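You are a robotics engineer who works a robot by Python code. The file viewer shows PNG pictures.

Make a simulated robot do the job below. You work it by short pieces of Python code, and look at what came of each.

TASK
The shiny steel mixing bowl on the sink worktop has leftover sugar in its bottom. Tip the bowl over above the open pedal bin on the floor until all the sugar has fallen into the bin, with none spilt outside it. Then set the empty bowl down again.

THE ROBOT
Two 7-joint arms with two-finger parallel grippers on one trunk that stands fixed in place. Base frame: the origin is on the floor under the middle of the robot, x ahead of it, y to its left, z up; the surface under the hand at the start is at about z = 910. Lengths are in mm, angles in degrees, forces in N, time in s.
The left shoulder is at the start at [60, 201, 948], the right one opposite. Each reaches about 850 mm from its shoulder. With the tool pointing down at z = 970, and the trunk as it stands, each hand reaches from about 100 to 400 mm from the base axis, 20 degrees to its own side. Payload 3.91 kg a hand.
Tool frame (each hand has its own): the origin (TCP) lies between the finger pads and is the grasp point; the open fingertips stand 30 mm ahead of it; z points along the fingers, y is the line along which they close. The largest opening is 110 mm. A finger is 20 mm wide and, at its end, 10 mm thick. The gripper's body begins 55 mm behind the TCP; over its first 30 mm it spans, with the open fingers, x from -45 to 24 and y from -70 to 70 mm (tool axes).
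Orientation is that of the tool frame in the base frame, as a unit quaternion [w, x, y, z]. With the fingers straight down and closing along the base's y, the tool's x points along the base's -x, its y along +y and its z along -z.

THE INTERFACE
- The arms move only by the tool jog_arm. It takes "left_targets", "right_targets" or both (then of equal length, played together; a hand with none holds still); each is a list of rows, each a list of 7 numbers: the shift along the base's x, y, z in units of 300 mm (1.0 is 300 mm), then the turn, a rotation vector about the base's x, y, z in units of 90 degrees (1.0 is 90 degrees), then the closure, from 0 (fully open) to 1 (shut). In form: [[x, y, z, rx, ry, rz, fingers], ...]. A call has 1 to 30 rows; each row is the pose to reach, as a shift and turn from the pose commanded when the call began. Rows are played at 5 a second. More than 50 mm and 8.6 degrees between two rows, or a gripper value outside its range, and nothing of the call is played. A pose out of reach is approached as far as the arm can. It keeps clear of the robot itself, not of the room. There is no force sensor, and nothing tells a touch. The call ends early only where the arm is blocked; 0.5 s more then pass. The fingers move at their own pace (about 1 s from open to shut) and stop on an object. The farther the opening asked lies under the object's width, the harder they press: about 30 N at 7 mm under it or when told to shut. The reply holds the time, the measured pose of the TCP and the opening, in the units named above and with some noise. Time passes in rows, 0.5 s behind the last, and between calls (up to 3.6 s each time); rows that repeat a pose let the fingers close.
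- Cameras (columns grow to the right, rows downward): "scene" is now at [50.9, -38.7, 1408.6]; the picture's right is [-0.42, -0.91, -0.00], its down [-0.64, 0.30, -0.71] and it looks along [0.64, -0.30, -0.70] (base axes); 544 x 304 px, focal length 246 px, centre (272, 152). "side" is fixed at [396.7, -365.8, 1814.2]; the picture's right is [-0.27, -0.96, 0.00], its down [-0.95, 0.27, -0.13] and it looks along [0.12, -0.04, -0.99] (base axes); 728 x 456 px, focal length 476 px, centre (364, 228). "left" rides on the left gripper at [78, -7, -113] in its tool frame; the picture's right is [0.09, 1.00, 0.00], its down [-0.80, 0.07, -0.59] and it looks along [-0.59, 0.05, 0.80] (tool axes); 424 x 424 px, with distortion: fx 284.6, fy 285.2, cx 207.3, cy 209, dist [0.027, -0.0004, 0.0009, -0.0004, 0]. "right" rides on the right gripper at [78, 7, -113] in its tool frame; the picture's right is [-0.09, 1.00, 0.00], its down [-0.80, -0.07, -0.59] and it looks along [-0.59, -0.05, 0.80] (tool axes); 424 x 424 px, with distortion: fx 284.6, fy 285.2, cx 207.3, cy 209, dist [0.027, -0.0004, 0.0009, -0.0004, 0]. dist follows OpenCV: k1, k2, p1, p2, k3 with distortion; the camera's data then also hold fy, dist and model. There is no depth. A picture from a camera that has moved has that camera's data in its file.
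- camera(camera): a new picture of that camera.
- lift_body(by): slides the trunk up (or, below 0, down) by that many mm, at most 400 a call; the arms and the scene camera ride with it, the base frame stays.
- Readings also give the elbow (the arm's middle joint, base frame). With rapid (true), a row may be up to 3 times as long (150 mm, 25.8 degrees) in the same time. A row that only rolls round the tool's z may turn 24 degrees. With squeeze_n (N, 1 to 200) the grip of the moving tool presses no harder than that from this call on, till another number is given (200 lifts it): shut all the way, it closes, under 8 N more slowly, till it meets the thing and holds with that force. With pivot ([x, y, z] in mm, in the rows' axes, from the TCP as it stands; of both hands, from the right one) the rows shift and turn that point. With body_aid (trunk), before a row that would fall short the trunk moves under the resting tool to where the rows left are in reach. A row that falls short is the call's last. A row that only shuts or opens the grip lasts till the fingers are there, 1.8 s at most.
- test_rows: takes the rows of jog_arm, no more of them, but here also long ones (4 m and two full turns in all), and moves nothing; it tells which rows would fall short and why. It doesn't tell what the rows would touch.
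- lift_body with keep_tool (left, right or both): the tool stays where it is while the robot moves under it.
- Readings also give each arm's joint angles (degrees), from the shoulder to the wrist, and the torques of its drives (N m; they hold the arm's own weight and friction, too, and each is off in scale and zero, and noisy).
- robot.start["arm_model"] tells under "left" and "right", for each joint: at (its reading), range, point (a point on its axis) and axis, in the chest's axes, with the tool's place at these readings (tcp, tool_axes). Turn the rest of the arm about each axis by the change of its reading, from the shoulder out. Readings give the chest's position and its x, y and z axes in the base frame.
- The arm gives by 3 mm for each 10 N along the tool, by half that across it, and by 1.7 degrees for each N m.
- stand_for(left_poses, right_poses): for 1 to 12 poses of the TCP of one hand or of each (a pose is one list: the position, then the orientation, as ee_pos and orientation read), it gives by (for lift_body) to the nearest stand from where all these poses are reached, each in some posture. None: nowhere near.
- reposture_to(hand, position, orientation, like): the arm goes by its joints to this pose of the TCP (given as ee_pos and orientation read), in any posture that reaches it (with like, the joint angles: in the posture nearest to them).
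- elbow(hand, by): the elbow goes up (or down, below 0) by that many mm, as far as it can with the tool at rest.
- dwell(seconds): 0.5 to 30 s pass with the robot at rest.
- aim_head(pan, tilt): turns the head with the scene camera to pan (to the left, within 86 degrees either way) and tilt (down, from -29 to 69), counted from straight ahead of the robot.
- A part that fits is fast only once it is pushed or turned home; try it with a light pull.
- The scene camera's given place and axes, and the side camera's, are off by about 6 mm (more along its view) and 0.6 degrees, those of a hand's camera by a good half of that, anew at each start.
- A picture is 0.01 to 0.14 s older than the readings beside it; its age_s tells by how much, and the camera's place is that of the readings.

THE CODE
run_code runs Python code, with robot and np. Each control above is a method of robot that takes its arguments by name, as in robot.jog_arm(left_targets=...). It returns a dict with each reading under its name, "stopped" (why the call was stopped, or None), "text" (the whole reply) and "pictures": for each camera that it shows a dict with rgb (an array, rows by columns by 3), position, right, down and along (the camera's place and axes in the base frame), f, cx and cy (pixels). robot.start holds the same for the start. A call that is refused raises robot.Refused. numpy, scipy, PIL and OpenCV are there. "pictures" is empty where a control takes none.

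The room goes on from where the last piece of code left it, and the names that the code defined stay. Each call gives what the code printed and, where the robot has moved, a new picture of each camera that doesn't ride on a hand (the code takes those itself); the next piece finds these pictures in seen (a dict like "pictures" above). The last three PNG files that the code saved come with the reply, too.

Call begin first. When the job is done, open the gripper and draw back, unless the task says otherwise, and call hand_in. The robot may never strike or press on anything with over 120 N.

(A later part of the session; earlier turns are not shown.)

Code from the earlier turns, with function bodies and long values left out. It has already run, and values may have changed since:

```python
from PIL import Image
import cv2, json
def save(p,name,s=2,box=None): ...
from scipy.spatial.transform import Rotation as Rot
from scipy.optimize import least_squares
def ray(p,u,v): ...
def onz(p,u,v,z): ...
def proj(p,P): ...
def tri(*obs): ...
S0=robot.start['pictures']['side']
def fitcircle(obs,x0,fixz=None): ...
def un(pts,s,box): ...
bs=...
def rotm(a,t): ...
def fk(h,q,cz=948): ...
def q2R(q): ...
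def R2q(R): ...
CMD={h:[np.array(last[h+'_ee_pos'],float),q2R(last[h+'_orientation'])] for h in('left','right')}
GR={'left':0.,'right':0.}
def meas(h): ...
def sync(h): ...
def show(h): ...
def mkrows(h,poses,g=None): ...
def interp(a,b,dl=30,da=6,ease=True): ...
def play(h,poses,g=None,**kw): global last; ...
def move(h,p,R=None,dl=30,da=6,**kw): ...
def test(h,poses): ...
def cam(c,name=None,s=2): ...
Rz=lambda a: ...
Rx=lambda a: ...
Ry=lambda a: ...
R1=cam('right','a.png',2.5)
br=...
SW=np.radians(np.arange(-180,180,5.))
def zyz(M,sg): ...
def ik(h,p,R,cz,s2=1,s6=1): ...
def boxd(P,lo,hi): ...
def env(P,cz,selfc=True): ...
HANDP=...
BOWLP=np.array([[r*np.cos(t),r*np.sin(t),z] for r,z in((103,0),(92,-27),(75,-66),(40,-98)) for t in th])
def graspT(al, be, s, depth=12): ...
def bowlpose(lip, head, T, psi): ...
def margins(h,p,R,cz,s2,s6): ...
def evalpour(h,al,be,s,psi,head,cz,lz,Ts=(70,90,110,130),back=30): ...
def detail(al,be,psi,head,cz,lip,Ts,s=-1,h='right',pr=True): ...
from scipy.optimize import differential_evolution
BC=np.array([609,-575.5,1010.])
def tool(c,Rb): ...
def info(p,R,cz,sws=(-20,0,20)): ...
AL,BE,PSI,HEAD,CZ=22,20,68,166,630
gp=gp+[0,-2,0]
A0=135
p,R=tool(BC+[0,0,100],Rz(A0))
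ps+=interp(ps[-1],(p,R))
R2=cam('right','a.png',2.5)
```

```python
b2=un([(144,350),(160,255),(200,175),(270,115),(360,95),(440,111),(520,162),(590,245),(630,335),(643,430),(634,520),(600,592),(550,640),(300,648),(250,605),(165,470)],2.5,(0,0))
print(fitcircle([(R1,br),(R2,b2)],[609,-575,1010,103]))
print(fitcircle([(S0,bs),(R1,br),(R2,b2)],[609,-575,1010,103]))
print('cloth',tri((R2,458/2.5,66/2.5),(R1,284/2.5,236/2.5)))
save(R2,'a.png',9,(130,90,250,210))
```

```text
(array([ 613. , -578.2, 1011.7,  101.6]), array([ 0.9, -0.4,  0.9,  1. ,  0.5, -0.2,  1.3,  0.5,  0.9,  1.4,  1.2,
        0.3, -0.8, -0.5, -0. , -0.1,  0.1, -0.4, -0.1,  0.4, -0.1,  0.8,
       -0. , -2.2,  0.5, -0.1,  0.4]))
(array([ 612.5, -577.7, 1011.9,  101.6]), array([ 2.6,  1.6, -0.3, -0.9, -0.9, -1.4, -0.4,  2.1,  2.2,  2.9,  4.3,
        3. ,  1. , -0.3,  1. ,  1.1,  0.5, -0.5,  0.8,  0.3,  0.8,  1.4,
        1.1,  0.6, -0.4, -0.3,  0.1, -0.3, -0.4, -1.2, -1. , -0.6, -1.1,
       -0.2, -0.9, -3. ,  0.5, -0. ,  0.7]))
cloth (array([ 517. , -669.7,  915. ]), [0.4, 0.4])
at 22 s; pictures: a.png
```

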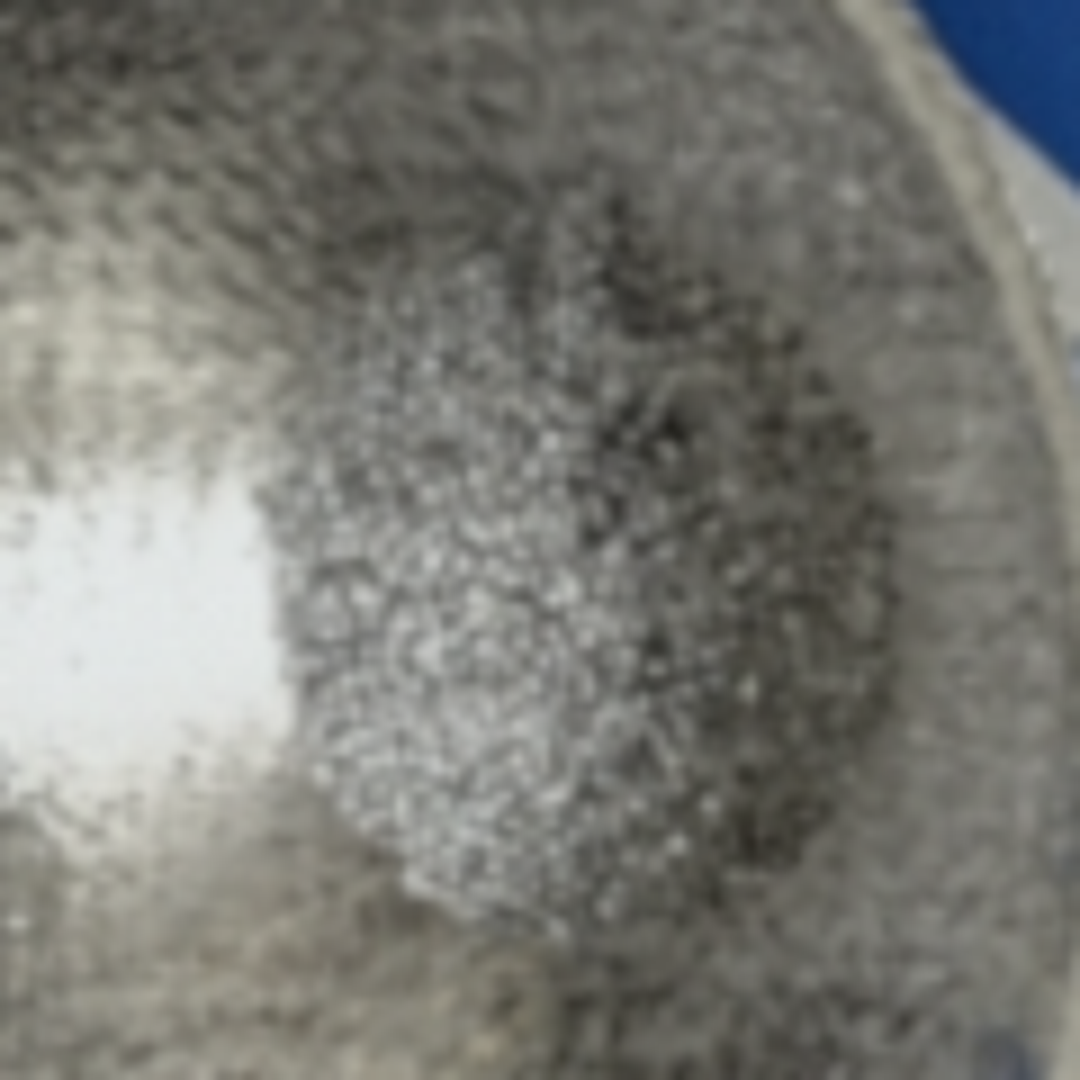

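```python
BC=np.array([613,-578,1011.])
gp,gR=graspT(AL,BE,1,16); gp=gp+[-1.3,-2,0]
play('right',[tuple(CMD['right'])]*2,g=0.62)
WP=[([520,-350,1100],122),([460,-150,1020],108),([450,-90,860],HEAD-PSI)]
for c,A in WP:
    ps=interp(CMD['right'],tool(c,Rz(A)),30,5); t=test('right',ps); print(t)
    if 'every' not in t: break
    if not play('right',ps): break
    show('right')
```

```text
every row is in reach
right t 26.7 pos [ 470.6 -269.9 1087.6] z [-0.1, -0.48, -0.87] y [-0.49, 0.79, -0.38] gap 42.1 
  q [-16.3, 24.6, 2.3, 68.7, -46.4, 107.2, -14.3] elbow [196.7, -269.6, 1249.7] chest [1.7, 1.8, 949.0] 
  tq [-4.06, -12.9, 2.63, -5.36, -0.39, 0.24, -0.15] err [-2.5  1.3  2.4] 0.2 stopped None
every row is in reach
right t 29.2 pos [ 432.5  -60.1 1008.6] z [-0.22, -0.44, -0.87] y [-0.29, 0.88, -0.38] gap 42.1 
  q [-33.0, 40.7, 4.8, 70.4, -30.5, 109.2, 26.6] elbow [243.9, -179.1, 1230.2] chest [1.0, 1.6, 947.9] 
  tq [-4.03, -15.03, 2.46, -5.23, -0.12, 0.49, -0.15] err [-1.1  2.1  3.4] 0.1 stopped None
every row is in reach
right t 31.1 pos [437.9   1.6 846.3] z [-0.29, -0.39, -0.87] y [-0.13, 0.92, -0.37] gap 42.1 
  q [-32.5, 58.1, 2.5, 72.3, -24.9, 91.8, 42.8] elbow [298.1, -117.8, 1170.7] chest [1.2, 1.9, 947.9] 
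  tq [-4.63, -18.69, 2.73, -4.82, -0.07, 0.47, -0.08] err [-1.3  0.5  1.1] 0.2 stopped None
at 31 s; pictures: scene, side
```

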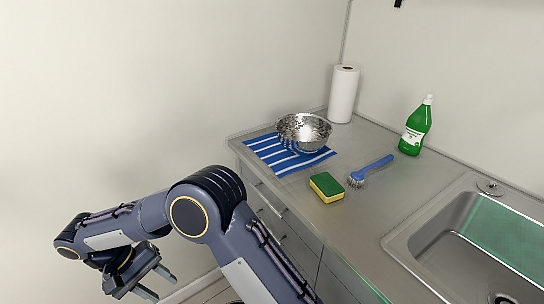

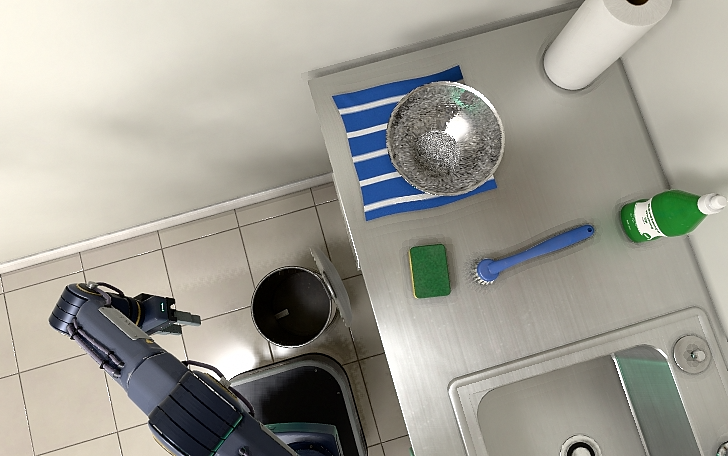

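```python
def lipat(T):
    return np.array([np.interp(T,[0,30,60,80],[352,395,428,435]),np.interp(T,[0,30,60,80],[-66,-88,-116,-128]),np.interp(T,[0,30,60,80],[542,515,495,490])])
def pourpose(T,dz=0,d=(0,0,0)):
    c,Rb=bowlpose(lipat(T)+[0,0,dz]+np.array(d),HEAD,T,PSI);return tool(c,Rb)
for T in range(0,141,10):
    c,Rb=bowlpose(lipat(T),HEAD,T,PSI);p,R=tool(c,Rb)
    print(T,p,round(env(c+BOWLP@Rb.T,CZ).min()),round(env(p+HANDP@R.T,CZ).min()))
ps=[pourpose(T,318) for T in range(0,146,5)]
print(test('right',ps))
```

```text
0 [438.2   0.9 527.2] 76 203
10 [454.1  -6.8 530.1] 68 210
20 [467.9 -14.  533.1] 62 205
30 [479.7 -20.7 535.9] 58 198
40 [486.2 -28.9 540.4] 53 192
50 [490.9 -36.7 543.8] 49 185
60 [494. -44. 546.] 44 166
70 [488.2 -47.7 550.9] 45 147
80 [481.3 -51.1 553.9] 46 128
90 [470.1 -48.4 557.5] 52 113
100 [458.6 -45.5 559.1] 58 99
110 [446.9 -42.6 558.5] 63 85
120 [435.5 -39.7 555.9] 68 69
130 [424.7 -37.  551.2] 70 52
140 [414.8 -34.6 544.8] 73 33
every row is in reach
at 31 s; pictures: scene, side
```

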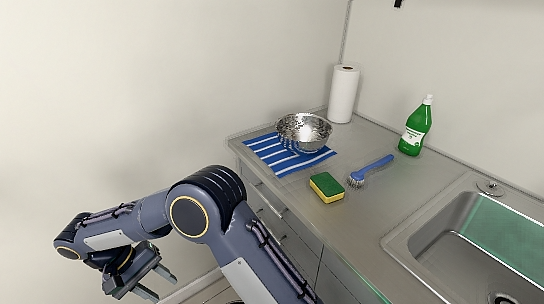

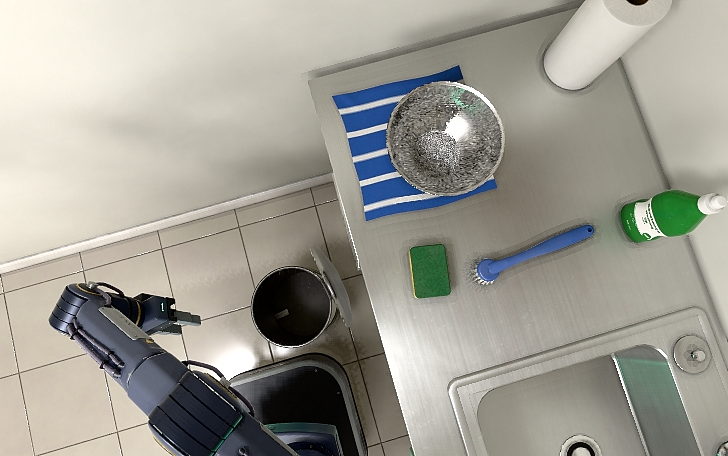

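```python
last=robot.aim_head(pan=0,tilt=55)
for a,b in((0,60),(60,90),(90,110),(110,125),(125,135)):
    if not play('right',[pourpose(T,318) for T in np.arange(a+2.5,b+.1,2.5)]): break
    print(b,end=' ');show('right')
cam('left','a.png',2)
```

```text
60 right t 37.7 pos [493.6 -42.8 866. ] z [0.53, -0.6, -0.6] y [0.35, 0.8, -0.49] gap 42.1 
  q [-54.0, 53.2, -18.2, 97.4, -63.4, 64.6, 92.0] elbow [217.7, -64.2, 1214.2] chest [0.9, 2.0, 948.0] 
  tq [-4.16, -15.3, 0.2, -4.21, -0.61, 0.52, -0.11] err [-0.4  1.2  2. ] 0.3 stopped None
90 right t 40.5 pos [469.2 -46.4 877.3] z [0.74, -0.65, -0.18] y [0.57, 0.74, -0.35] gap 42.1 
  q [-67.2, 63.6, -27.1, 107.3, -78.6, 71.0, 129.1] elbow [175.0, 10.1, 1182.3] chest [2.3, 1.5, 947.1] 
  tq [-2.96, -14.88, -1.35, -3.28, -0.53, 1.02, -0.05] err [-0.9  2.   1.8] 0.4 stopped None
110 right t 42.5 pos [446.5 -39.8 878.5] z [0.74, -0.66, 0.13] y [0.67, 0.72, -0.19] gap 42.1 
  q [-73.0, 75.9, -30.3, 107.3, -78.4, 81.3, 147.8] elbow [156.0, 64.5, 1132.3] chest [2.3, 1.6, 947.1] 
  tq [-2.81, -15.77, -2.54, -1.79, -0.41, 1.11, -0.03] err [-0.4  2.8  2. ] 0.3 stopped None
125 right t 44.2 pos [429.  -35.2 874.3] z [0.69, -0.64, 0.34] y [0.69, 0.72, -0.07] gap 42.1 
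  q [-75.2, 85.8, -32.3, 104.5, -75.2, 89.5, 158.4] elbow [146.1, 93.9, 1081.7] chest [2.3, 1.6, 947.1] 
  tq [-2.48, -15.89, -2.85, -1.2, -0.25, 1.07, -0.11] err [-1.   3.1  2.5] 0.4 stopped None
135 right t 45.3 pos [416.4 -33.5 868.4] z [0.62, -0.62, 0.49] y [0.7, 0.71, 0.02] gap 42.1 
  q [-76.8, 93.5, -34.9, 101.1, -71.0, 94.4, 163.8] elbow [137.5, 115.9, 1041.8] chest [2.2, 1.7, 946.6] 
  tq [-2.38, -17.18, -3.45, -0.57, -0.18, 0.86, -0.14] err [-3.2  2.3  2.2] 0.2 stopped None
at 45 s; pictures: scene, side, a.png
```

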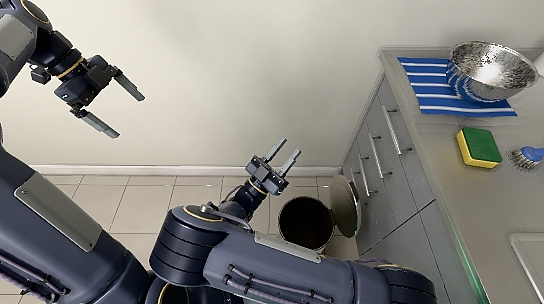

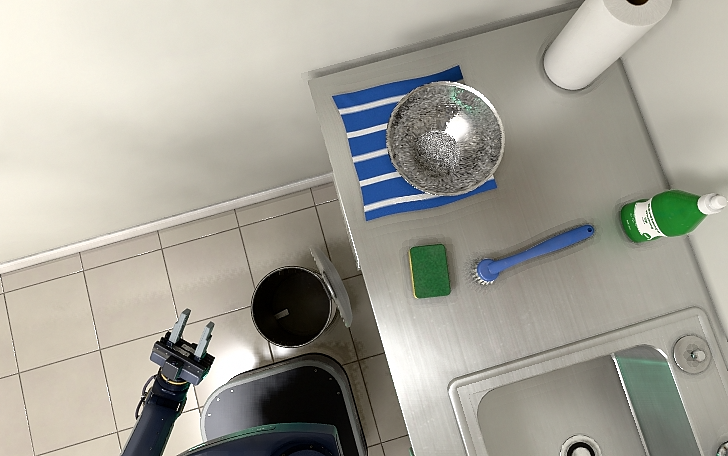

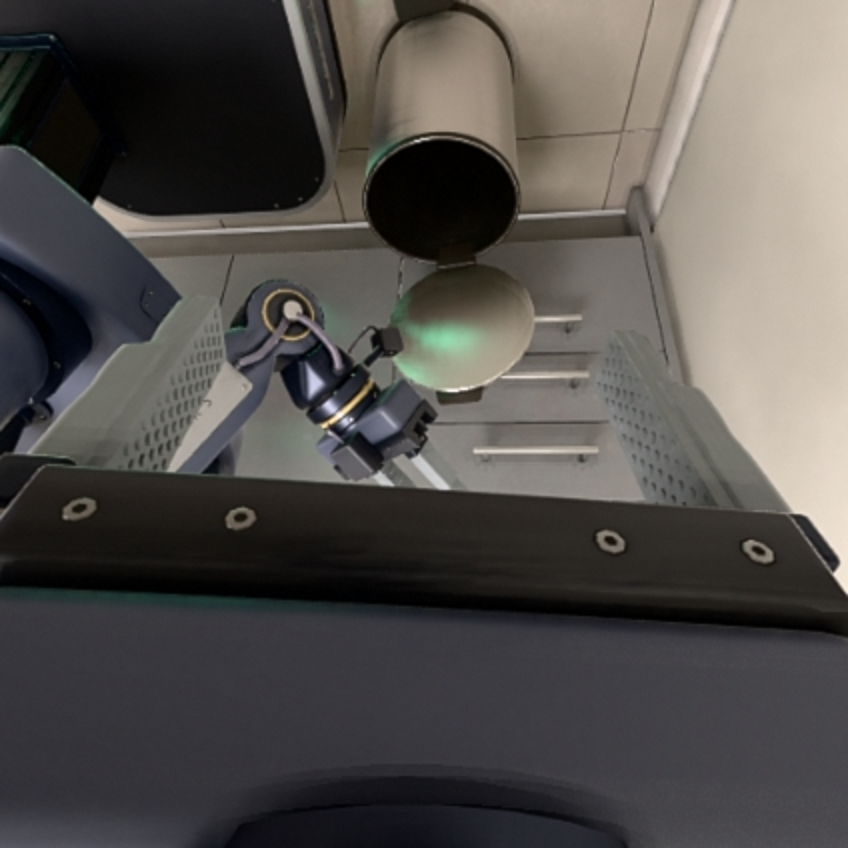

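```python
play('right',[pourpose(T,318) for T in np.arange(130,-.1,-5)]);show('right')
for c,A in [([450,-150,1010],108),([510,-350,1100],122),(BC+[0,0,85],A0)]:
    ps=interp(CMD['right'],tool(c,Rz(A)),30,5); t=test('right',ps); print(t)
    if 'every' not in t: break
    if not play('right',ps): break
    show('right')
last=robot.aim_head(pan=-35,tilt=35)
R3=cam('right','a.png',2.5)
```

```text
right t 51.2 pos [436.5   1.9 848.4] z [-0.28, -0.39, -0.87] y [-0.13, 0.92, -0.37] gap 42.1 
  q [-33.4, 57.6, 1.5, 72.9, -24.3, 91.4, 42.3] elbow [296.7, -116.5, 1171.0] chest [2.7, 1.2, 946.7] 
  tq [-5.25, -16.91, 1.91, -5.35, -0.05, 0.6, -0.02] err [-1.7  1.   3.2] 0.4 stopped None
every row is in reach
right t 53.3 pos [422.4 -60.2 997.4] z [-0.21, -0.44, -0.87] y [-0.29, 0.88, -0.38] gap 42.1 
  q [-34.7, 39.4, 2.4, 74.0, -28.8, 106.6, 27.3] elbow [236.6, -174.0, 1233.3] chest [2.6, 1.0, 946.6] 
  tq [-4.43, -14.69, 2.15, -5.68, -0.07, 0.61, -0.03] err [-1.2  2.   2.2] 0.2 stopped None
every row is in reach
right t 56.1 pos [ 461.7 -269.5 1088.1] z [-0.1, -0.48, -0.87] y [-0.49, 0.79, -0.37] gap 42.1 
  q [-19.0, 23.0, -1.6, 70.6, -44.6, 106.3, -14.8] elbow [186.1, -268.3, 1255.5] chest [1.3, 1.2, 946.6] 
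  tq [-4.39, -11.4, 2.54, -5.6, -0.55, 0.21, 0.03] err [-1.4  1.7  2.9] 0.2 stopped None
every row is in reach
right t 59.5 pos [ 549.1 -509.4 1083.4] z [0.0, -0.49, -0.87] y [-0.66, 0.66, -0.37] gap 42.1 
  q [7.9, 35.3, -5.7, 37.3, -44.5, 92.6, -61.5] elbow [249.7, -322.8, 1195.0] chest [1.5, 0.8, 946.6] 
  tq [-5.53, -16.74, 1.54, -6.39, -0.49, -0.11, -0.13] err [-0.5  2.3  2.2] 0.2 stopped None
at 61 s; pictures: scene, side, a.png
```

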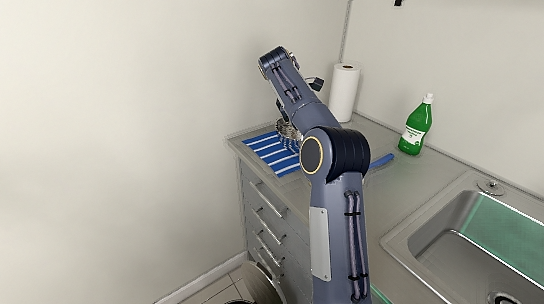

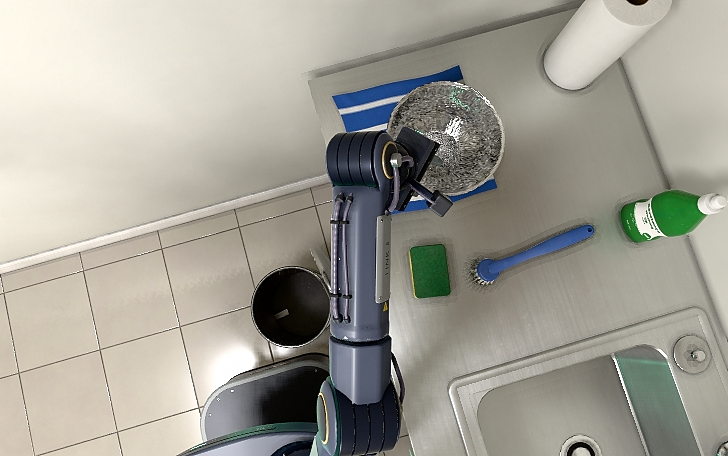

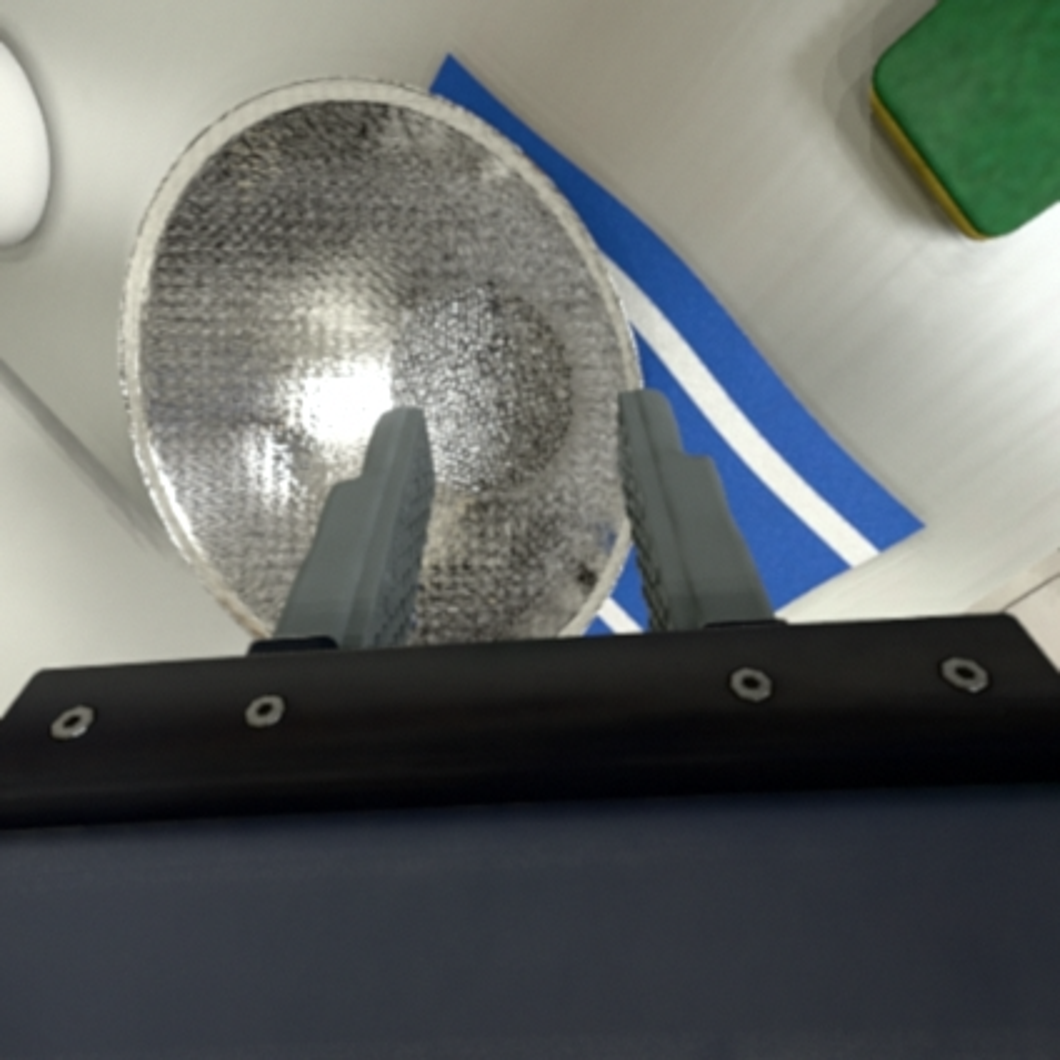

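```python
CMD['right'][0]=CMD['right'][0]+np.array([-1,1.8,2.4])
PG,RG=tool(BC,Rz(A0)); wv=Rz(A0)@(-np.array([np.sin(np.radians(AL)),0,np.cos(np.radians(AL))]))
move('right',PG-62*wv,RG,dl=12)
def overlay(p,c,Rb,name,s=2.5,r=101.6):
    im=cv2.resize(np.asarray(p['rgb']).astype(np.uint8),None,fx=s,fy=s,interpolation=cv2.INTER_CUBIC)
    t=np.linspace(0,2*np.pi,73)
    P=c+np.stack([r*np.cos(t),r*np.sin(t),0*t],1)@Rb.T
    P=P[(P-p['position'])@p['along']>10]
    for u,v in proj(p,P):
        if abs(u)<3000 and abs(v)<3000: cv2.circle(im,(int(u*s),int(v*s)),2,(255,0,0),-1)
    Image.fromarray(im).save(name)
R4=cam('right');overlay(R4,BC,np.eye(3),'a.png')
```

```text
right t 62.2 pos [ 532.2 -494.9 1053.5] z [0.0, -0.49, -0.87] y [-0.66, 0.66, -0.37] gap 42.1 
  q [8.6, 29.9, -3.0, 52.7, -46.7, 86.4, -53.7] elbow [228.9, -323.5, 1216.1] chest [1.6, -0.1, 948.3] 
  tq [-4.76, -15.72, 2.21, -6.32, -0.42, -0.23, -0.07] err [-0.9  0.4 -0.2] 0.2 stopped None
at 62 s; pictures: scene, side, a.png
```

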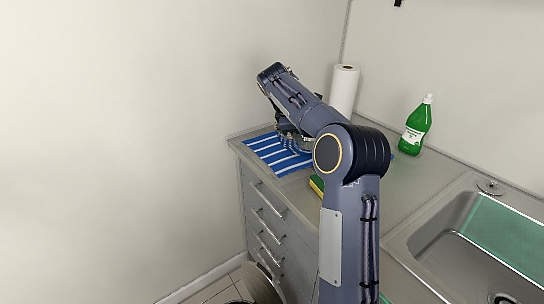

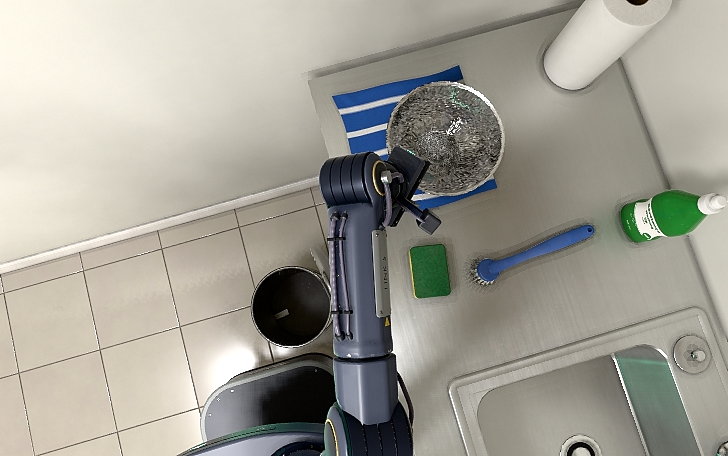

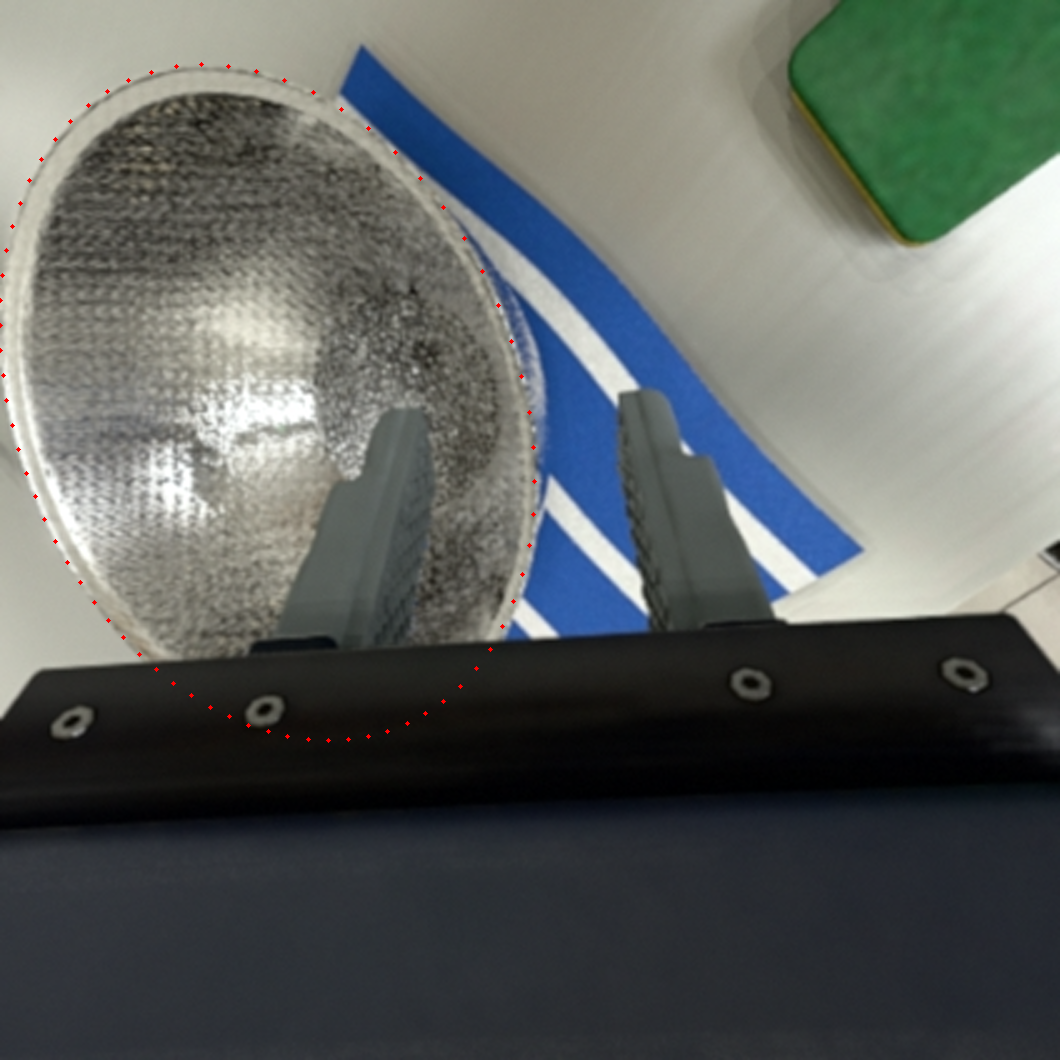

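```python
move('right',PG+[0.5,-0.3,0],RG,dl=8)
R5=cam('right');overlay(R5,BC,np.eye(3),'a.png')
```

```text
right t 64.7 pos [ 549.8 -512.   995.5] z [0.0, -0.49, -0.87] y [-0.66, 0.66, -0.37] gap 42.1 
  q [12.0, 34.2, -3.6, 54.7, -46.0, 79.2, -51.7] elbow [248.9, -334.0, 1199.4] chest [1.7, -0.1, 948.3] 
  tq [-4.64, -17.05, 2.14, -6.09, -0.52, -0.19, -0.07] err [-0.3  0.  -0.7] 0.3 stopped None
at 65 s; pictures: scene, side, a.png
```

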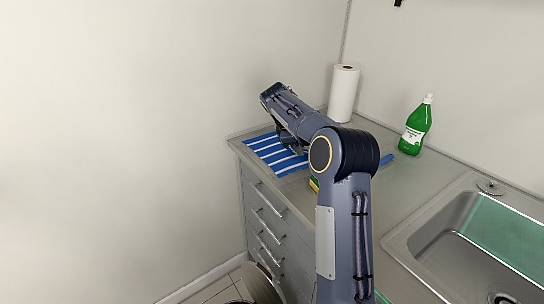

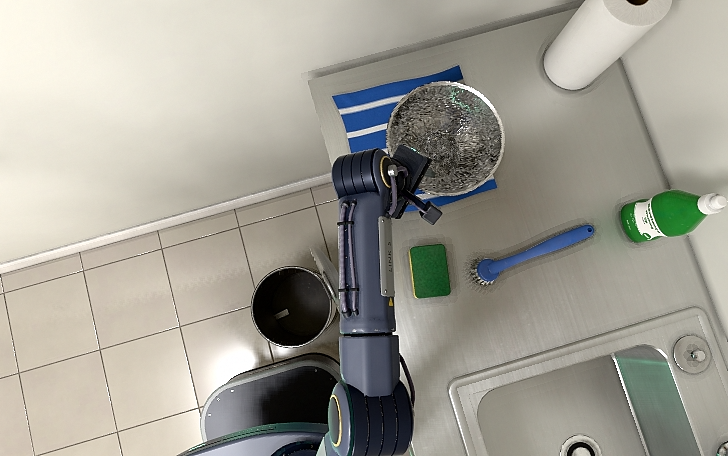

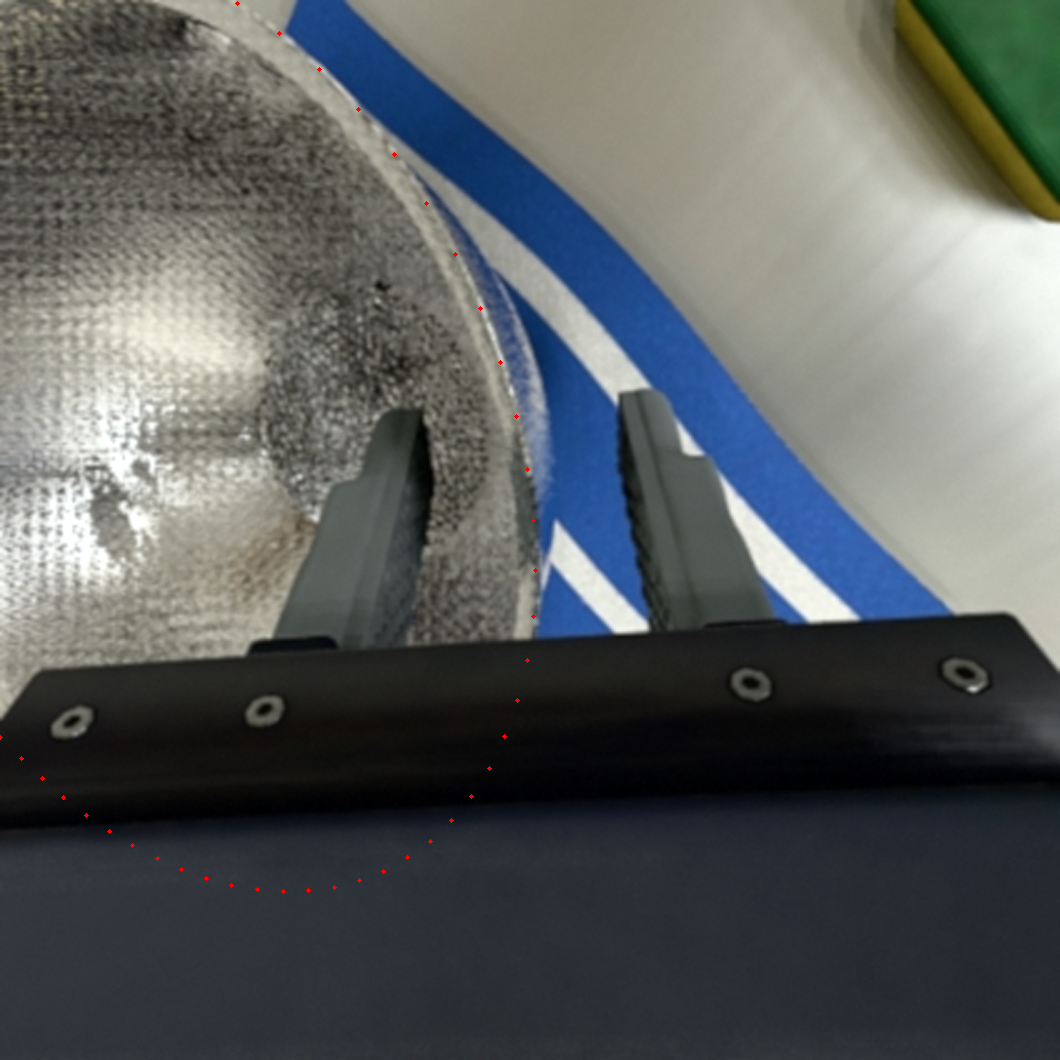

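```python
def grip(h,gs):
    global last
    last=robot.jog_arm(**{h+'_targets':[[0,0,0,0,0,0,float(g)] for g in gs]}); GR[h]=float(gs[-1]); show(h)
grip('right',[.7,.76,.82,.86,.9,.93,.96,1,1,1,1])
R6=cam('right');overlay(R6,BC,np.eye(3),'a.png')
```

```text
right t 68.5 pos [ 549.4 -512.4  995.1] z [0.0, -0.49, -0.87] y [-0.66, 0.66, -0.37] gap 12.9 
  q [12.0, 34.1, -3.7, 54.9, -46.0, 79.2, -51.7] elbow [244.6, -334.6, 1196.7] chest [1.8, -0.2, 948.3] 
  tq [-5.13, -18.52, 1.78, -6.66, -0.78, -0.3, -0.05] err [-0.7 -0.4 -1.1] 0.3 stopped None
at 69 s; pictures: scene, side, a.png
```

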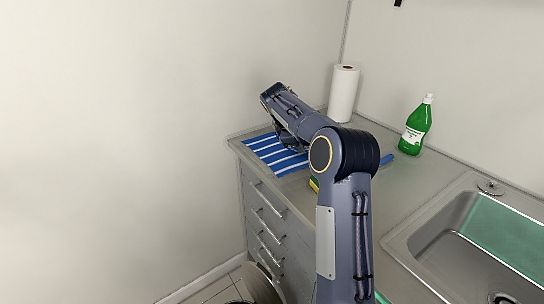

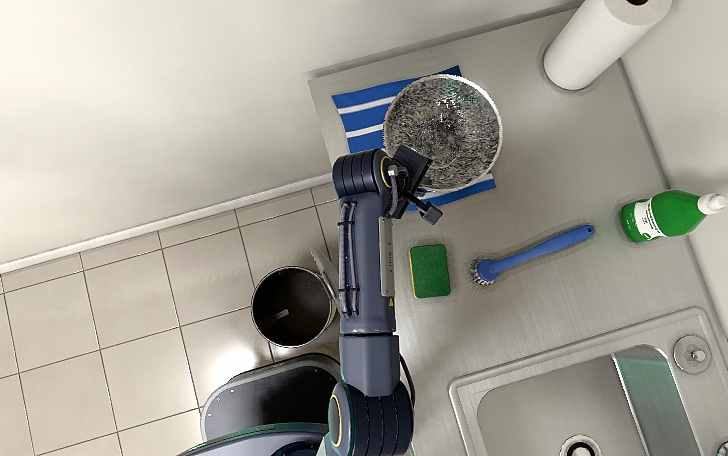

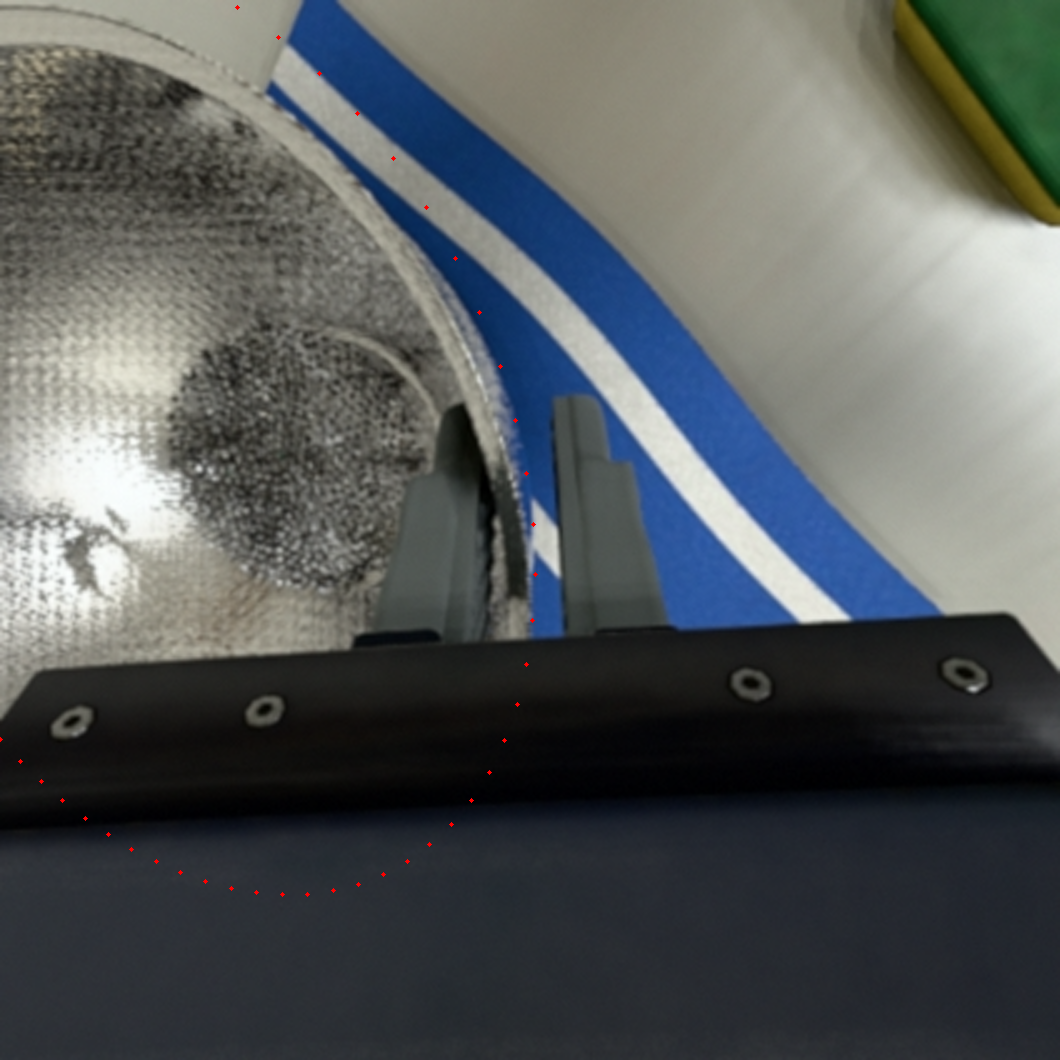

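```python
last=robot.dwell(seconds=1.5);show('right')
R6=cam('right');overlay(R6,BC,np.eye(3),'a.png')
S1=cam('side');save(S1,'b.png',6,(360,60,530,230))
```

```text
right t 70.0 pos [ 549.4 -512.4  995.1] z [0.0, -0.49, -0.87] y [-0.66, 0.66, -0.37] gap 12.9 
  q [12.0, 34.1, -3.7, 54.9, -46.0, 79.2, -51.7] elbow [244.6, -334.6, 1196.7] chest [1.8, -0.2, 948.3] 
  tq [-5.42, -18.62, 2.23, -7.07, -0.76, -0.19, -0.01] err [-0.7 -0.4 -1.1] 0.3 stopped None
at 70 s; pictures: scene, side, a.png, b.png
```

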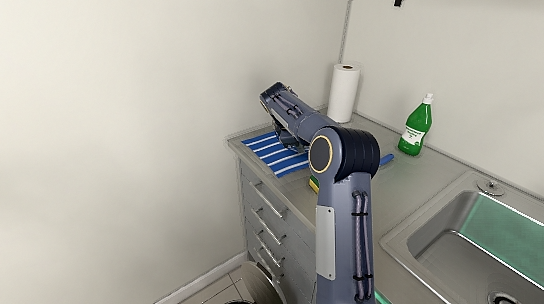

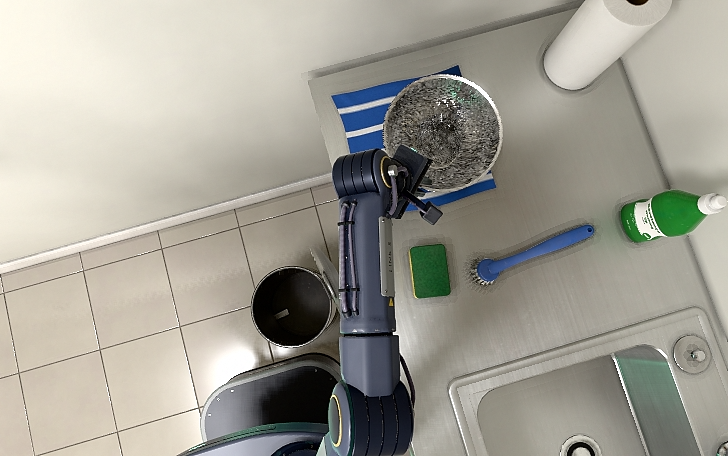

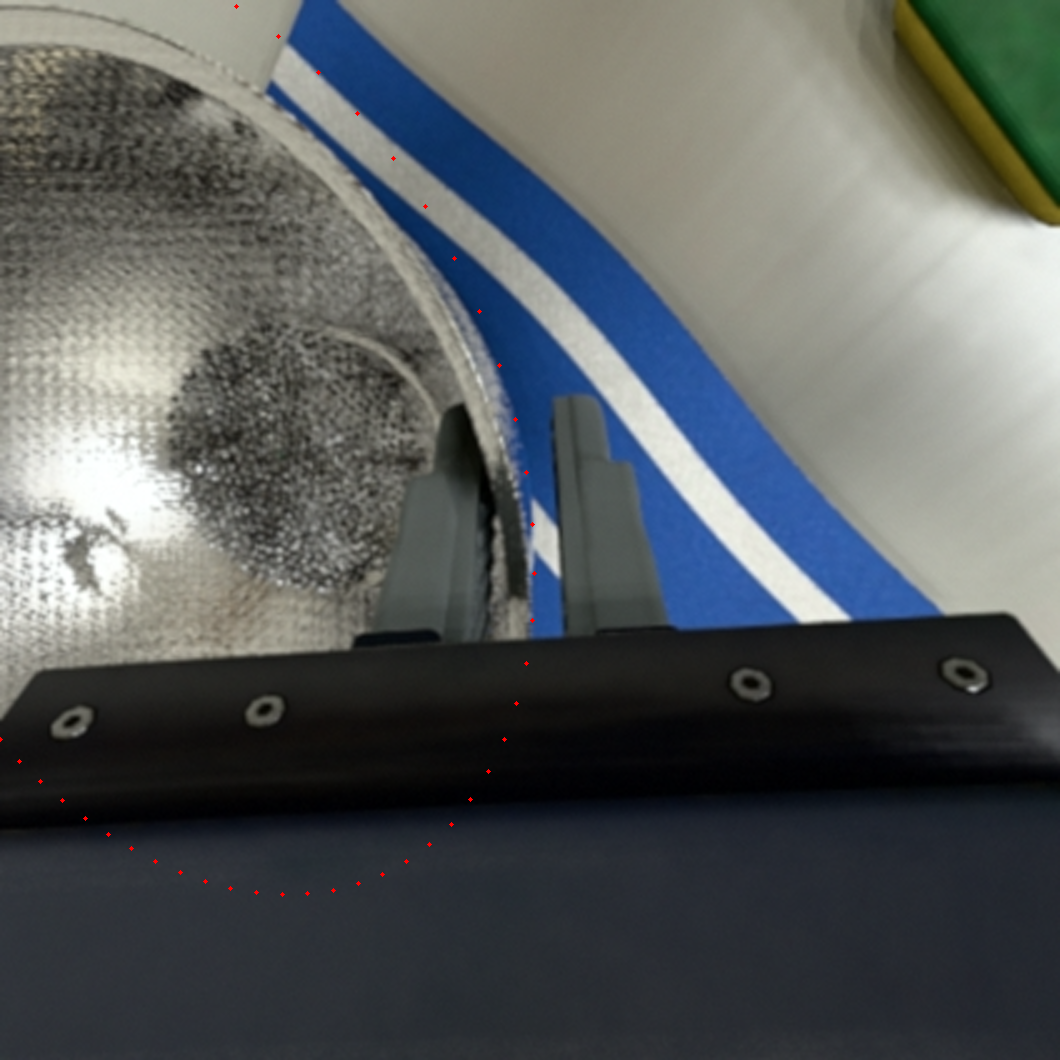

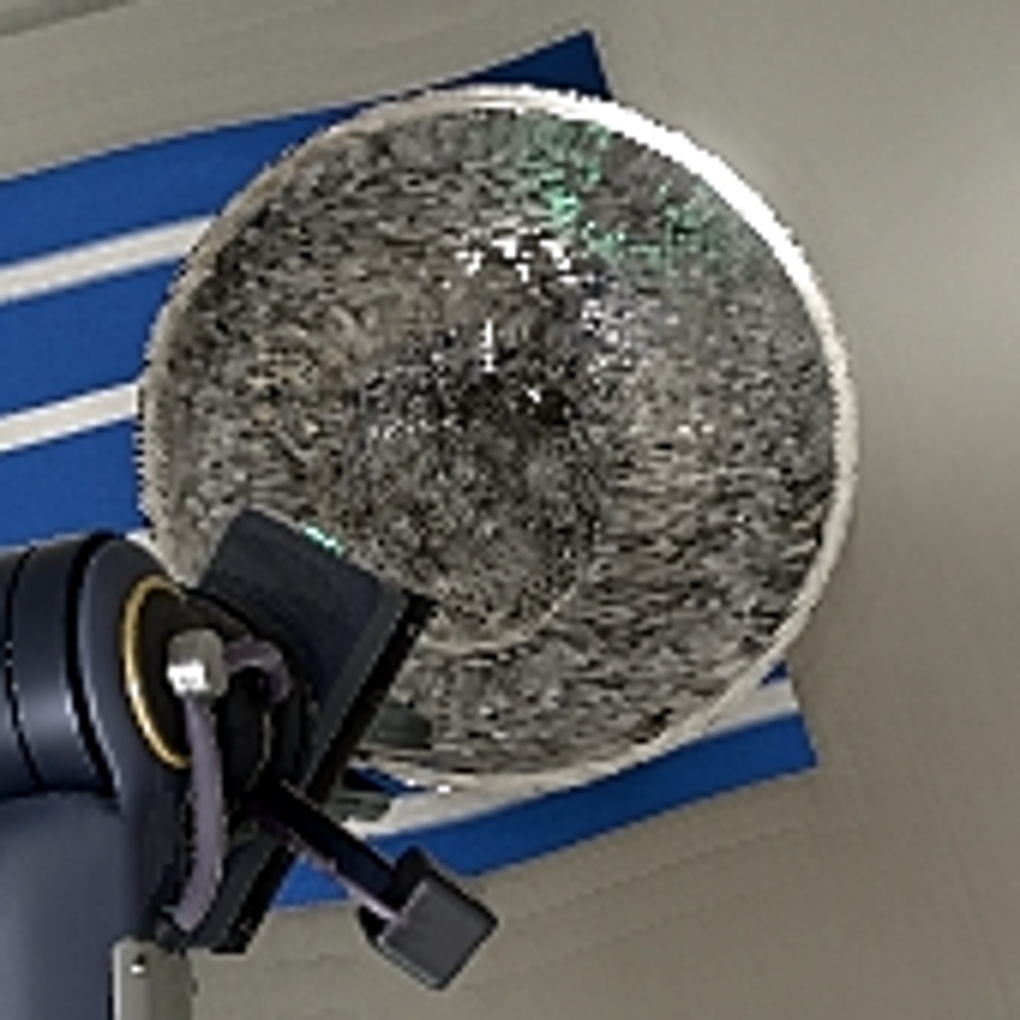

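```python
def fitrim(obs,c0,n0,r=101.6):
    t=np.linspace(0,2*np.pi,1441);circ=np.stack([r*np.cos(t),r*np.sin(t),0*t],1)
    n0=np.array(n0,float);Rb0=Rot.align_vectors([n0],[[0,0,1]])[0].as_matrix()
    def pose(x): return np.array(c0)+x[:3],Rb0@Rot.from_rotvec([x[3]/100,x[4]/100,0]).as_matrix()
    def res(x):
        c,Rb=pose(x);P=c+circ@Rb.T;out=[]
        for p,pts in obs:
            q=proj(p,P)
            for u in pts:
                dd=np.linalg.norm(q-u,axis=1); i=min(max(int(dd.argmin()),1),1439)
                tt=q[i+1]-q[i-1]; tt/=np.linalg.norm(tt); e=u-q[i]
                out.append(tt[0]*e[1]-tt[1]*e[0])
        return np.array(out)
    s=least_squares(res,np.zeros(5)+.01,x_scale=1,diff_step=None); c,Rb=pose(s.x); return c,Rb[:,2],np.round(s.fun,1)
# side-camera offset from the known start pose
def shifted(p,dx):
    q=dict(p);q['position']=np.array(p['position'])+dx;return q
cs=fitrim([(S0,bs)],BC,[0,0,1]);print('side alone',cs)
x,_=fitcircle([(S0,bs)],[613,-578,1011,102],fixz=1011);print(x)
DS=np.array([613-x[0],-578-x[1],0])
b6=un([(0,6),(90,10),(180,40),(270,95),(340,165),(410,250),(465,340),(503,440),(524,540),(527,630)],2.5,(0,0))
s6=un([(137,420),(165,305),(250,180),(370,105),(500,85),(640,113),(780,215),(845,340),(858,450),(825,590),(740,712),(600,780),(500,793)],6,(360,60))
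for obs in([(R6,b6)],[(R6,b6),(shifted(S1,DS),s6)]):
    c,n,f=fitrim(obs,BC,[0,0,1],102.3);print(c,n.round(3).tolist(),np.degrees(np.arccos(n[2])),(Rz(-A0)@n).round(3).tolist(),f)
```

```text
side alone (array([ 605.4, -570.5, 1027.2]), array([-0., -0.,  1.]), array([ 0.1,  0.2, -0.4,  0.1,  0.4, -0.4, -0.3,  0.7, -0.4, -0.4,  0.7,
       -0.4]))
[ 609.7 -574.7 2331.   103.7]
[ 622.8 -578.6 1001.2] [0.052, 0.066, 0.996] 4.828251801852757 [0.01, -0.084, 0.996] [ 0.1 -0.3  0.2  0.8 -0.9 -0.3  0.6  0.  -0.2  0.1]
[ 621.3 -574.  1019.1] [-0.095, 0.043, 0.995] 6.000591091004129 [0.098, 0.037, 0.995] [-1.   0.2  0.6  0.6 -1.5 -0.9  0.4  0.3  0.3 -0.   0.9  0.3  0.2  0.2
 -0.4 -0.2  0.6  0.8  0.8  1.1  2.2  1.   0.7]
at 70 s; pictures: none, as the robot has not moved
```

```python
PGA=CMD['right'][0].copy()
move('right',PGA+[0,0,60],RG,dl=7)
last=robot.dwell(seconds=1);show('right')
R7=cam('right','a.png',2.5)
```

```text
right t 72.8 pos [ 548.3 -510.8 1056.7] z [0.0, -0.49, -0.87] y [-0.66, 0.66, -0.37] gap 12.9 
  q [9.9, 34.4, -3.6, 43.9, -45.6, 88.3, -58.0] elbow [245.5, -328.1, 1198.9] chest [1.8, -0.2, 948.3] 
  tq [-5.65, -17.75, 1.58, -6.96, -0.83, -0.31, -0.02] err [-1.8  1.2  0.5] 0.3 stopped None
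right t 73.8 pos [ 548.3 -510.9 1056.4] z [0.0, -0.49, -0.87] y [-0.66, 0.66, -0.37] gap 12.9 
  q [9.9, 34.4, -3.6, 43.9, -45.6, 88.3, -58.0] elbow [245.5, -328.1, 1198.9] chest [1.8, -0.2, 948.3] 
  tq [-5.51, -18.22, 1.68, -7.08, -0.77, -0.35, -0.01] err [-1.8  1.1  0.2] 0.3 stopped None
at 74 s; pictures: scene, side, a.png
```

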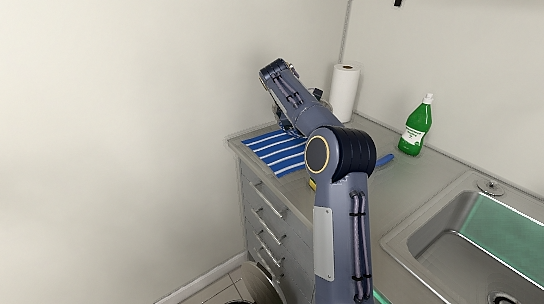

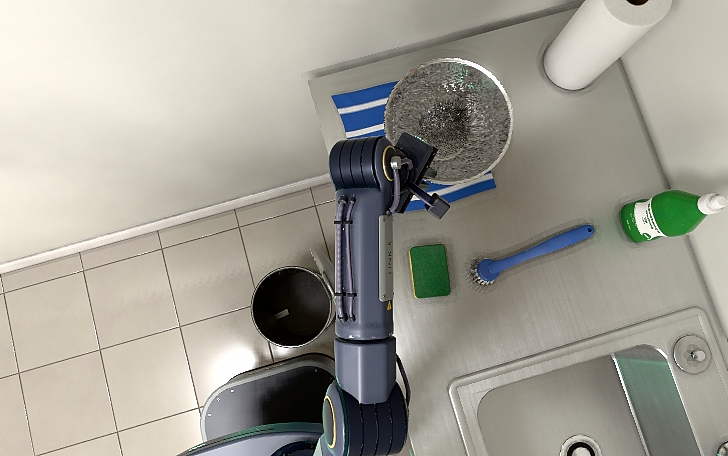

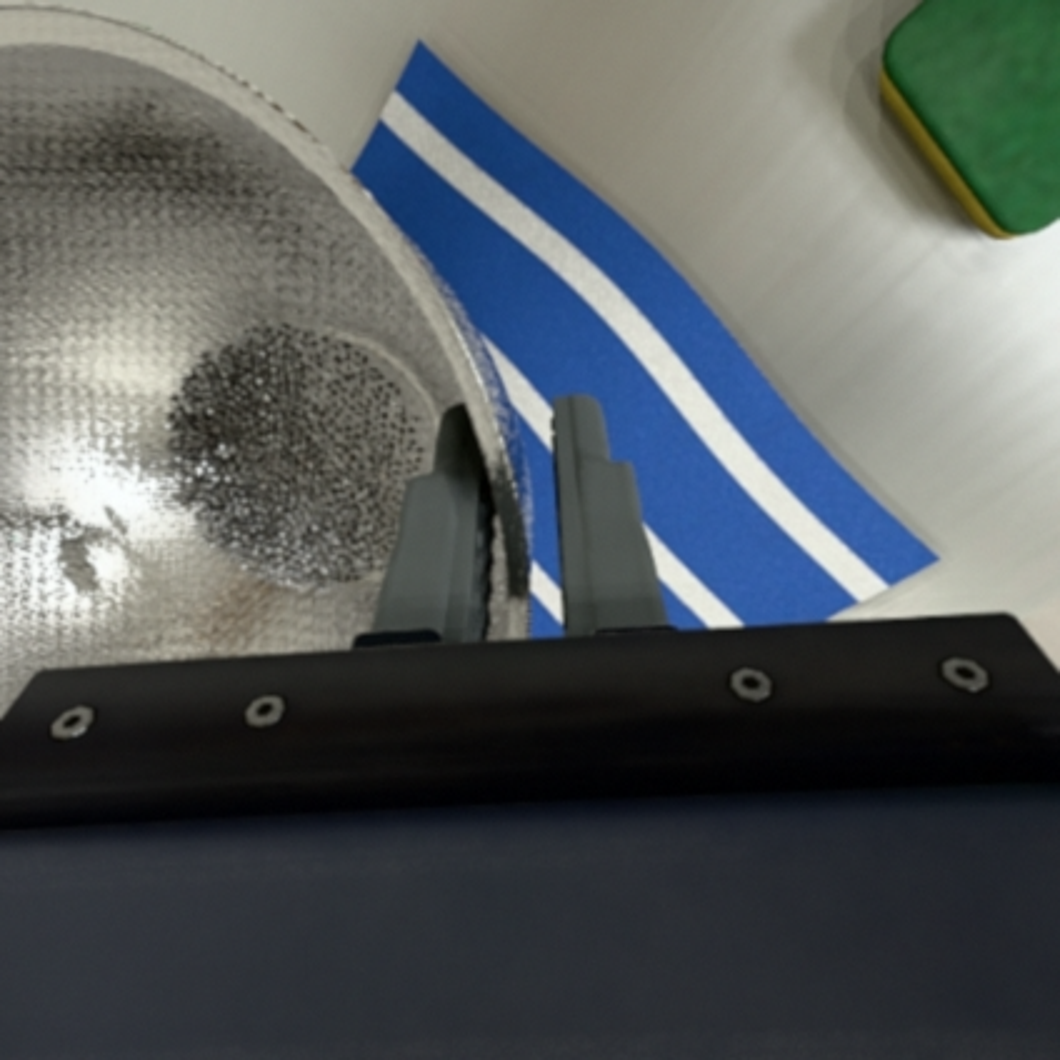

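```python
ok=True
for c,A in [(BC+[-15,20,85],A0),([510,-350,1100],122),([450,-150,1010],108),([450,-90,860],HEAD-PSI)]:
    ps=interp(CMD['right'],tool(c,Rz(A)),14,2.5)
    if not play('right',ps): break
    show('right')
last=robot.aim_head(pan=-10,tilt=50)
R8=cam('right','a.png',2);L8=cam('left','b.png',2.5);C8=cam('scene');S8=cam('side')
```

```text
right t 75.1 pos [ 533.7 -490.8 1080.9] z [0.0, -0.49, -0.87] y [-0.66, 0.66, -0.37] gap 12.9 
  q [6.8, 30.4, -3.7, 47.2, -46.4, 90.6, -56.5] elbow [228.4, -321.2, 1214.5] chest [1.8, -0.1, 948.3] 
  tq [-4.33, -16.55, 1.99, -7.17, -0.7, -0.25, -0.06] err [-0.9  0.9 -0.3] 0.3 stopped None
right t 80.4 pos [ 463.8 -270.6 1085.5] z [-0.11, -0.48, -0.87] y [-0.49, 0.79, -0.37] gap 12.9 
  q [-18.2, 23.0, -0.7, 71.3, -44.8, 105.8, -14.4] elbow [186.1, -270.4, 1254.5] chest [1.6, 0.3, 948.3] 
  tq [-3.43, -12.0, 2.56, -6.58, -0.89, 0.18, -0.04] err [0.7 0.6 0.3] 0.4 stopped None
right t 85.2 pos [424.7 -60.9 994.2] z [-0.22, -0.44, -0.87] y [-0.29, 0.88, -0.37] gap 12.9 
  q [-33.2, 39.6, 4.3, 74.3, -29.6, 106.4, 27.8] elbow [238.6, -178.6, 1233.4] chest [1.6, 0.3, 948.4] 
  tq [-4.44, -15.02, 2.82, -5.99, -0.38, 0.77, -0.02] err [ 1.1  1.3 -1. ] 0.3 stopped None
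right t 88.8 pos [439.1   1.8 846. ] z [-0.29, -0.4, -0.87] y [-0.13, 0.92, -0.38] gap 12.9 
  q [-32.7, 58.3, 2.0, 72.1, -24.7, 91.7, 42.3] elbow [303.8, -116.3, 1165.5] chest [1.8, 0.4, 948.4] 
  tq [-5.05, -18.94, 2.36, -4.53, -0.2, 0.83, 0.02] err [-0.1  0.7  0.8] 0.1 stopped None
at 90 s; pictures: scene, side, a.png, b.png
```

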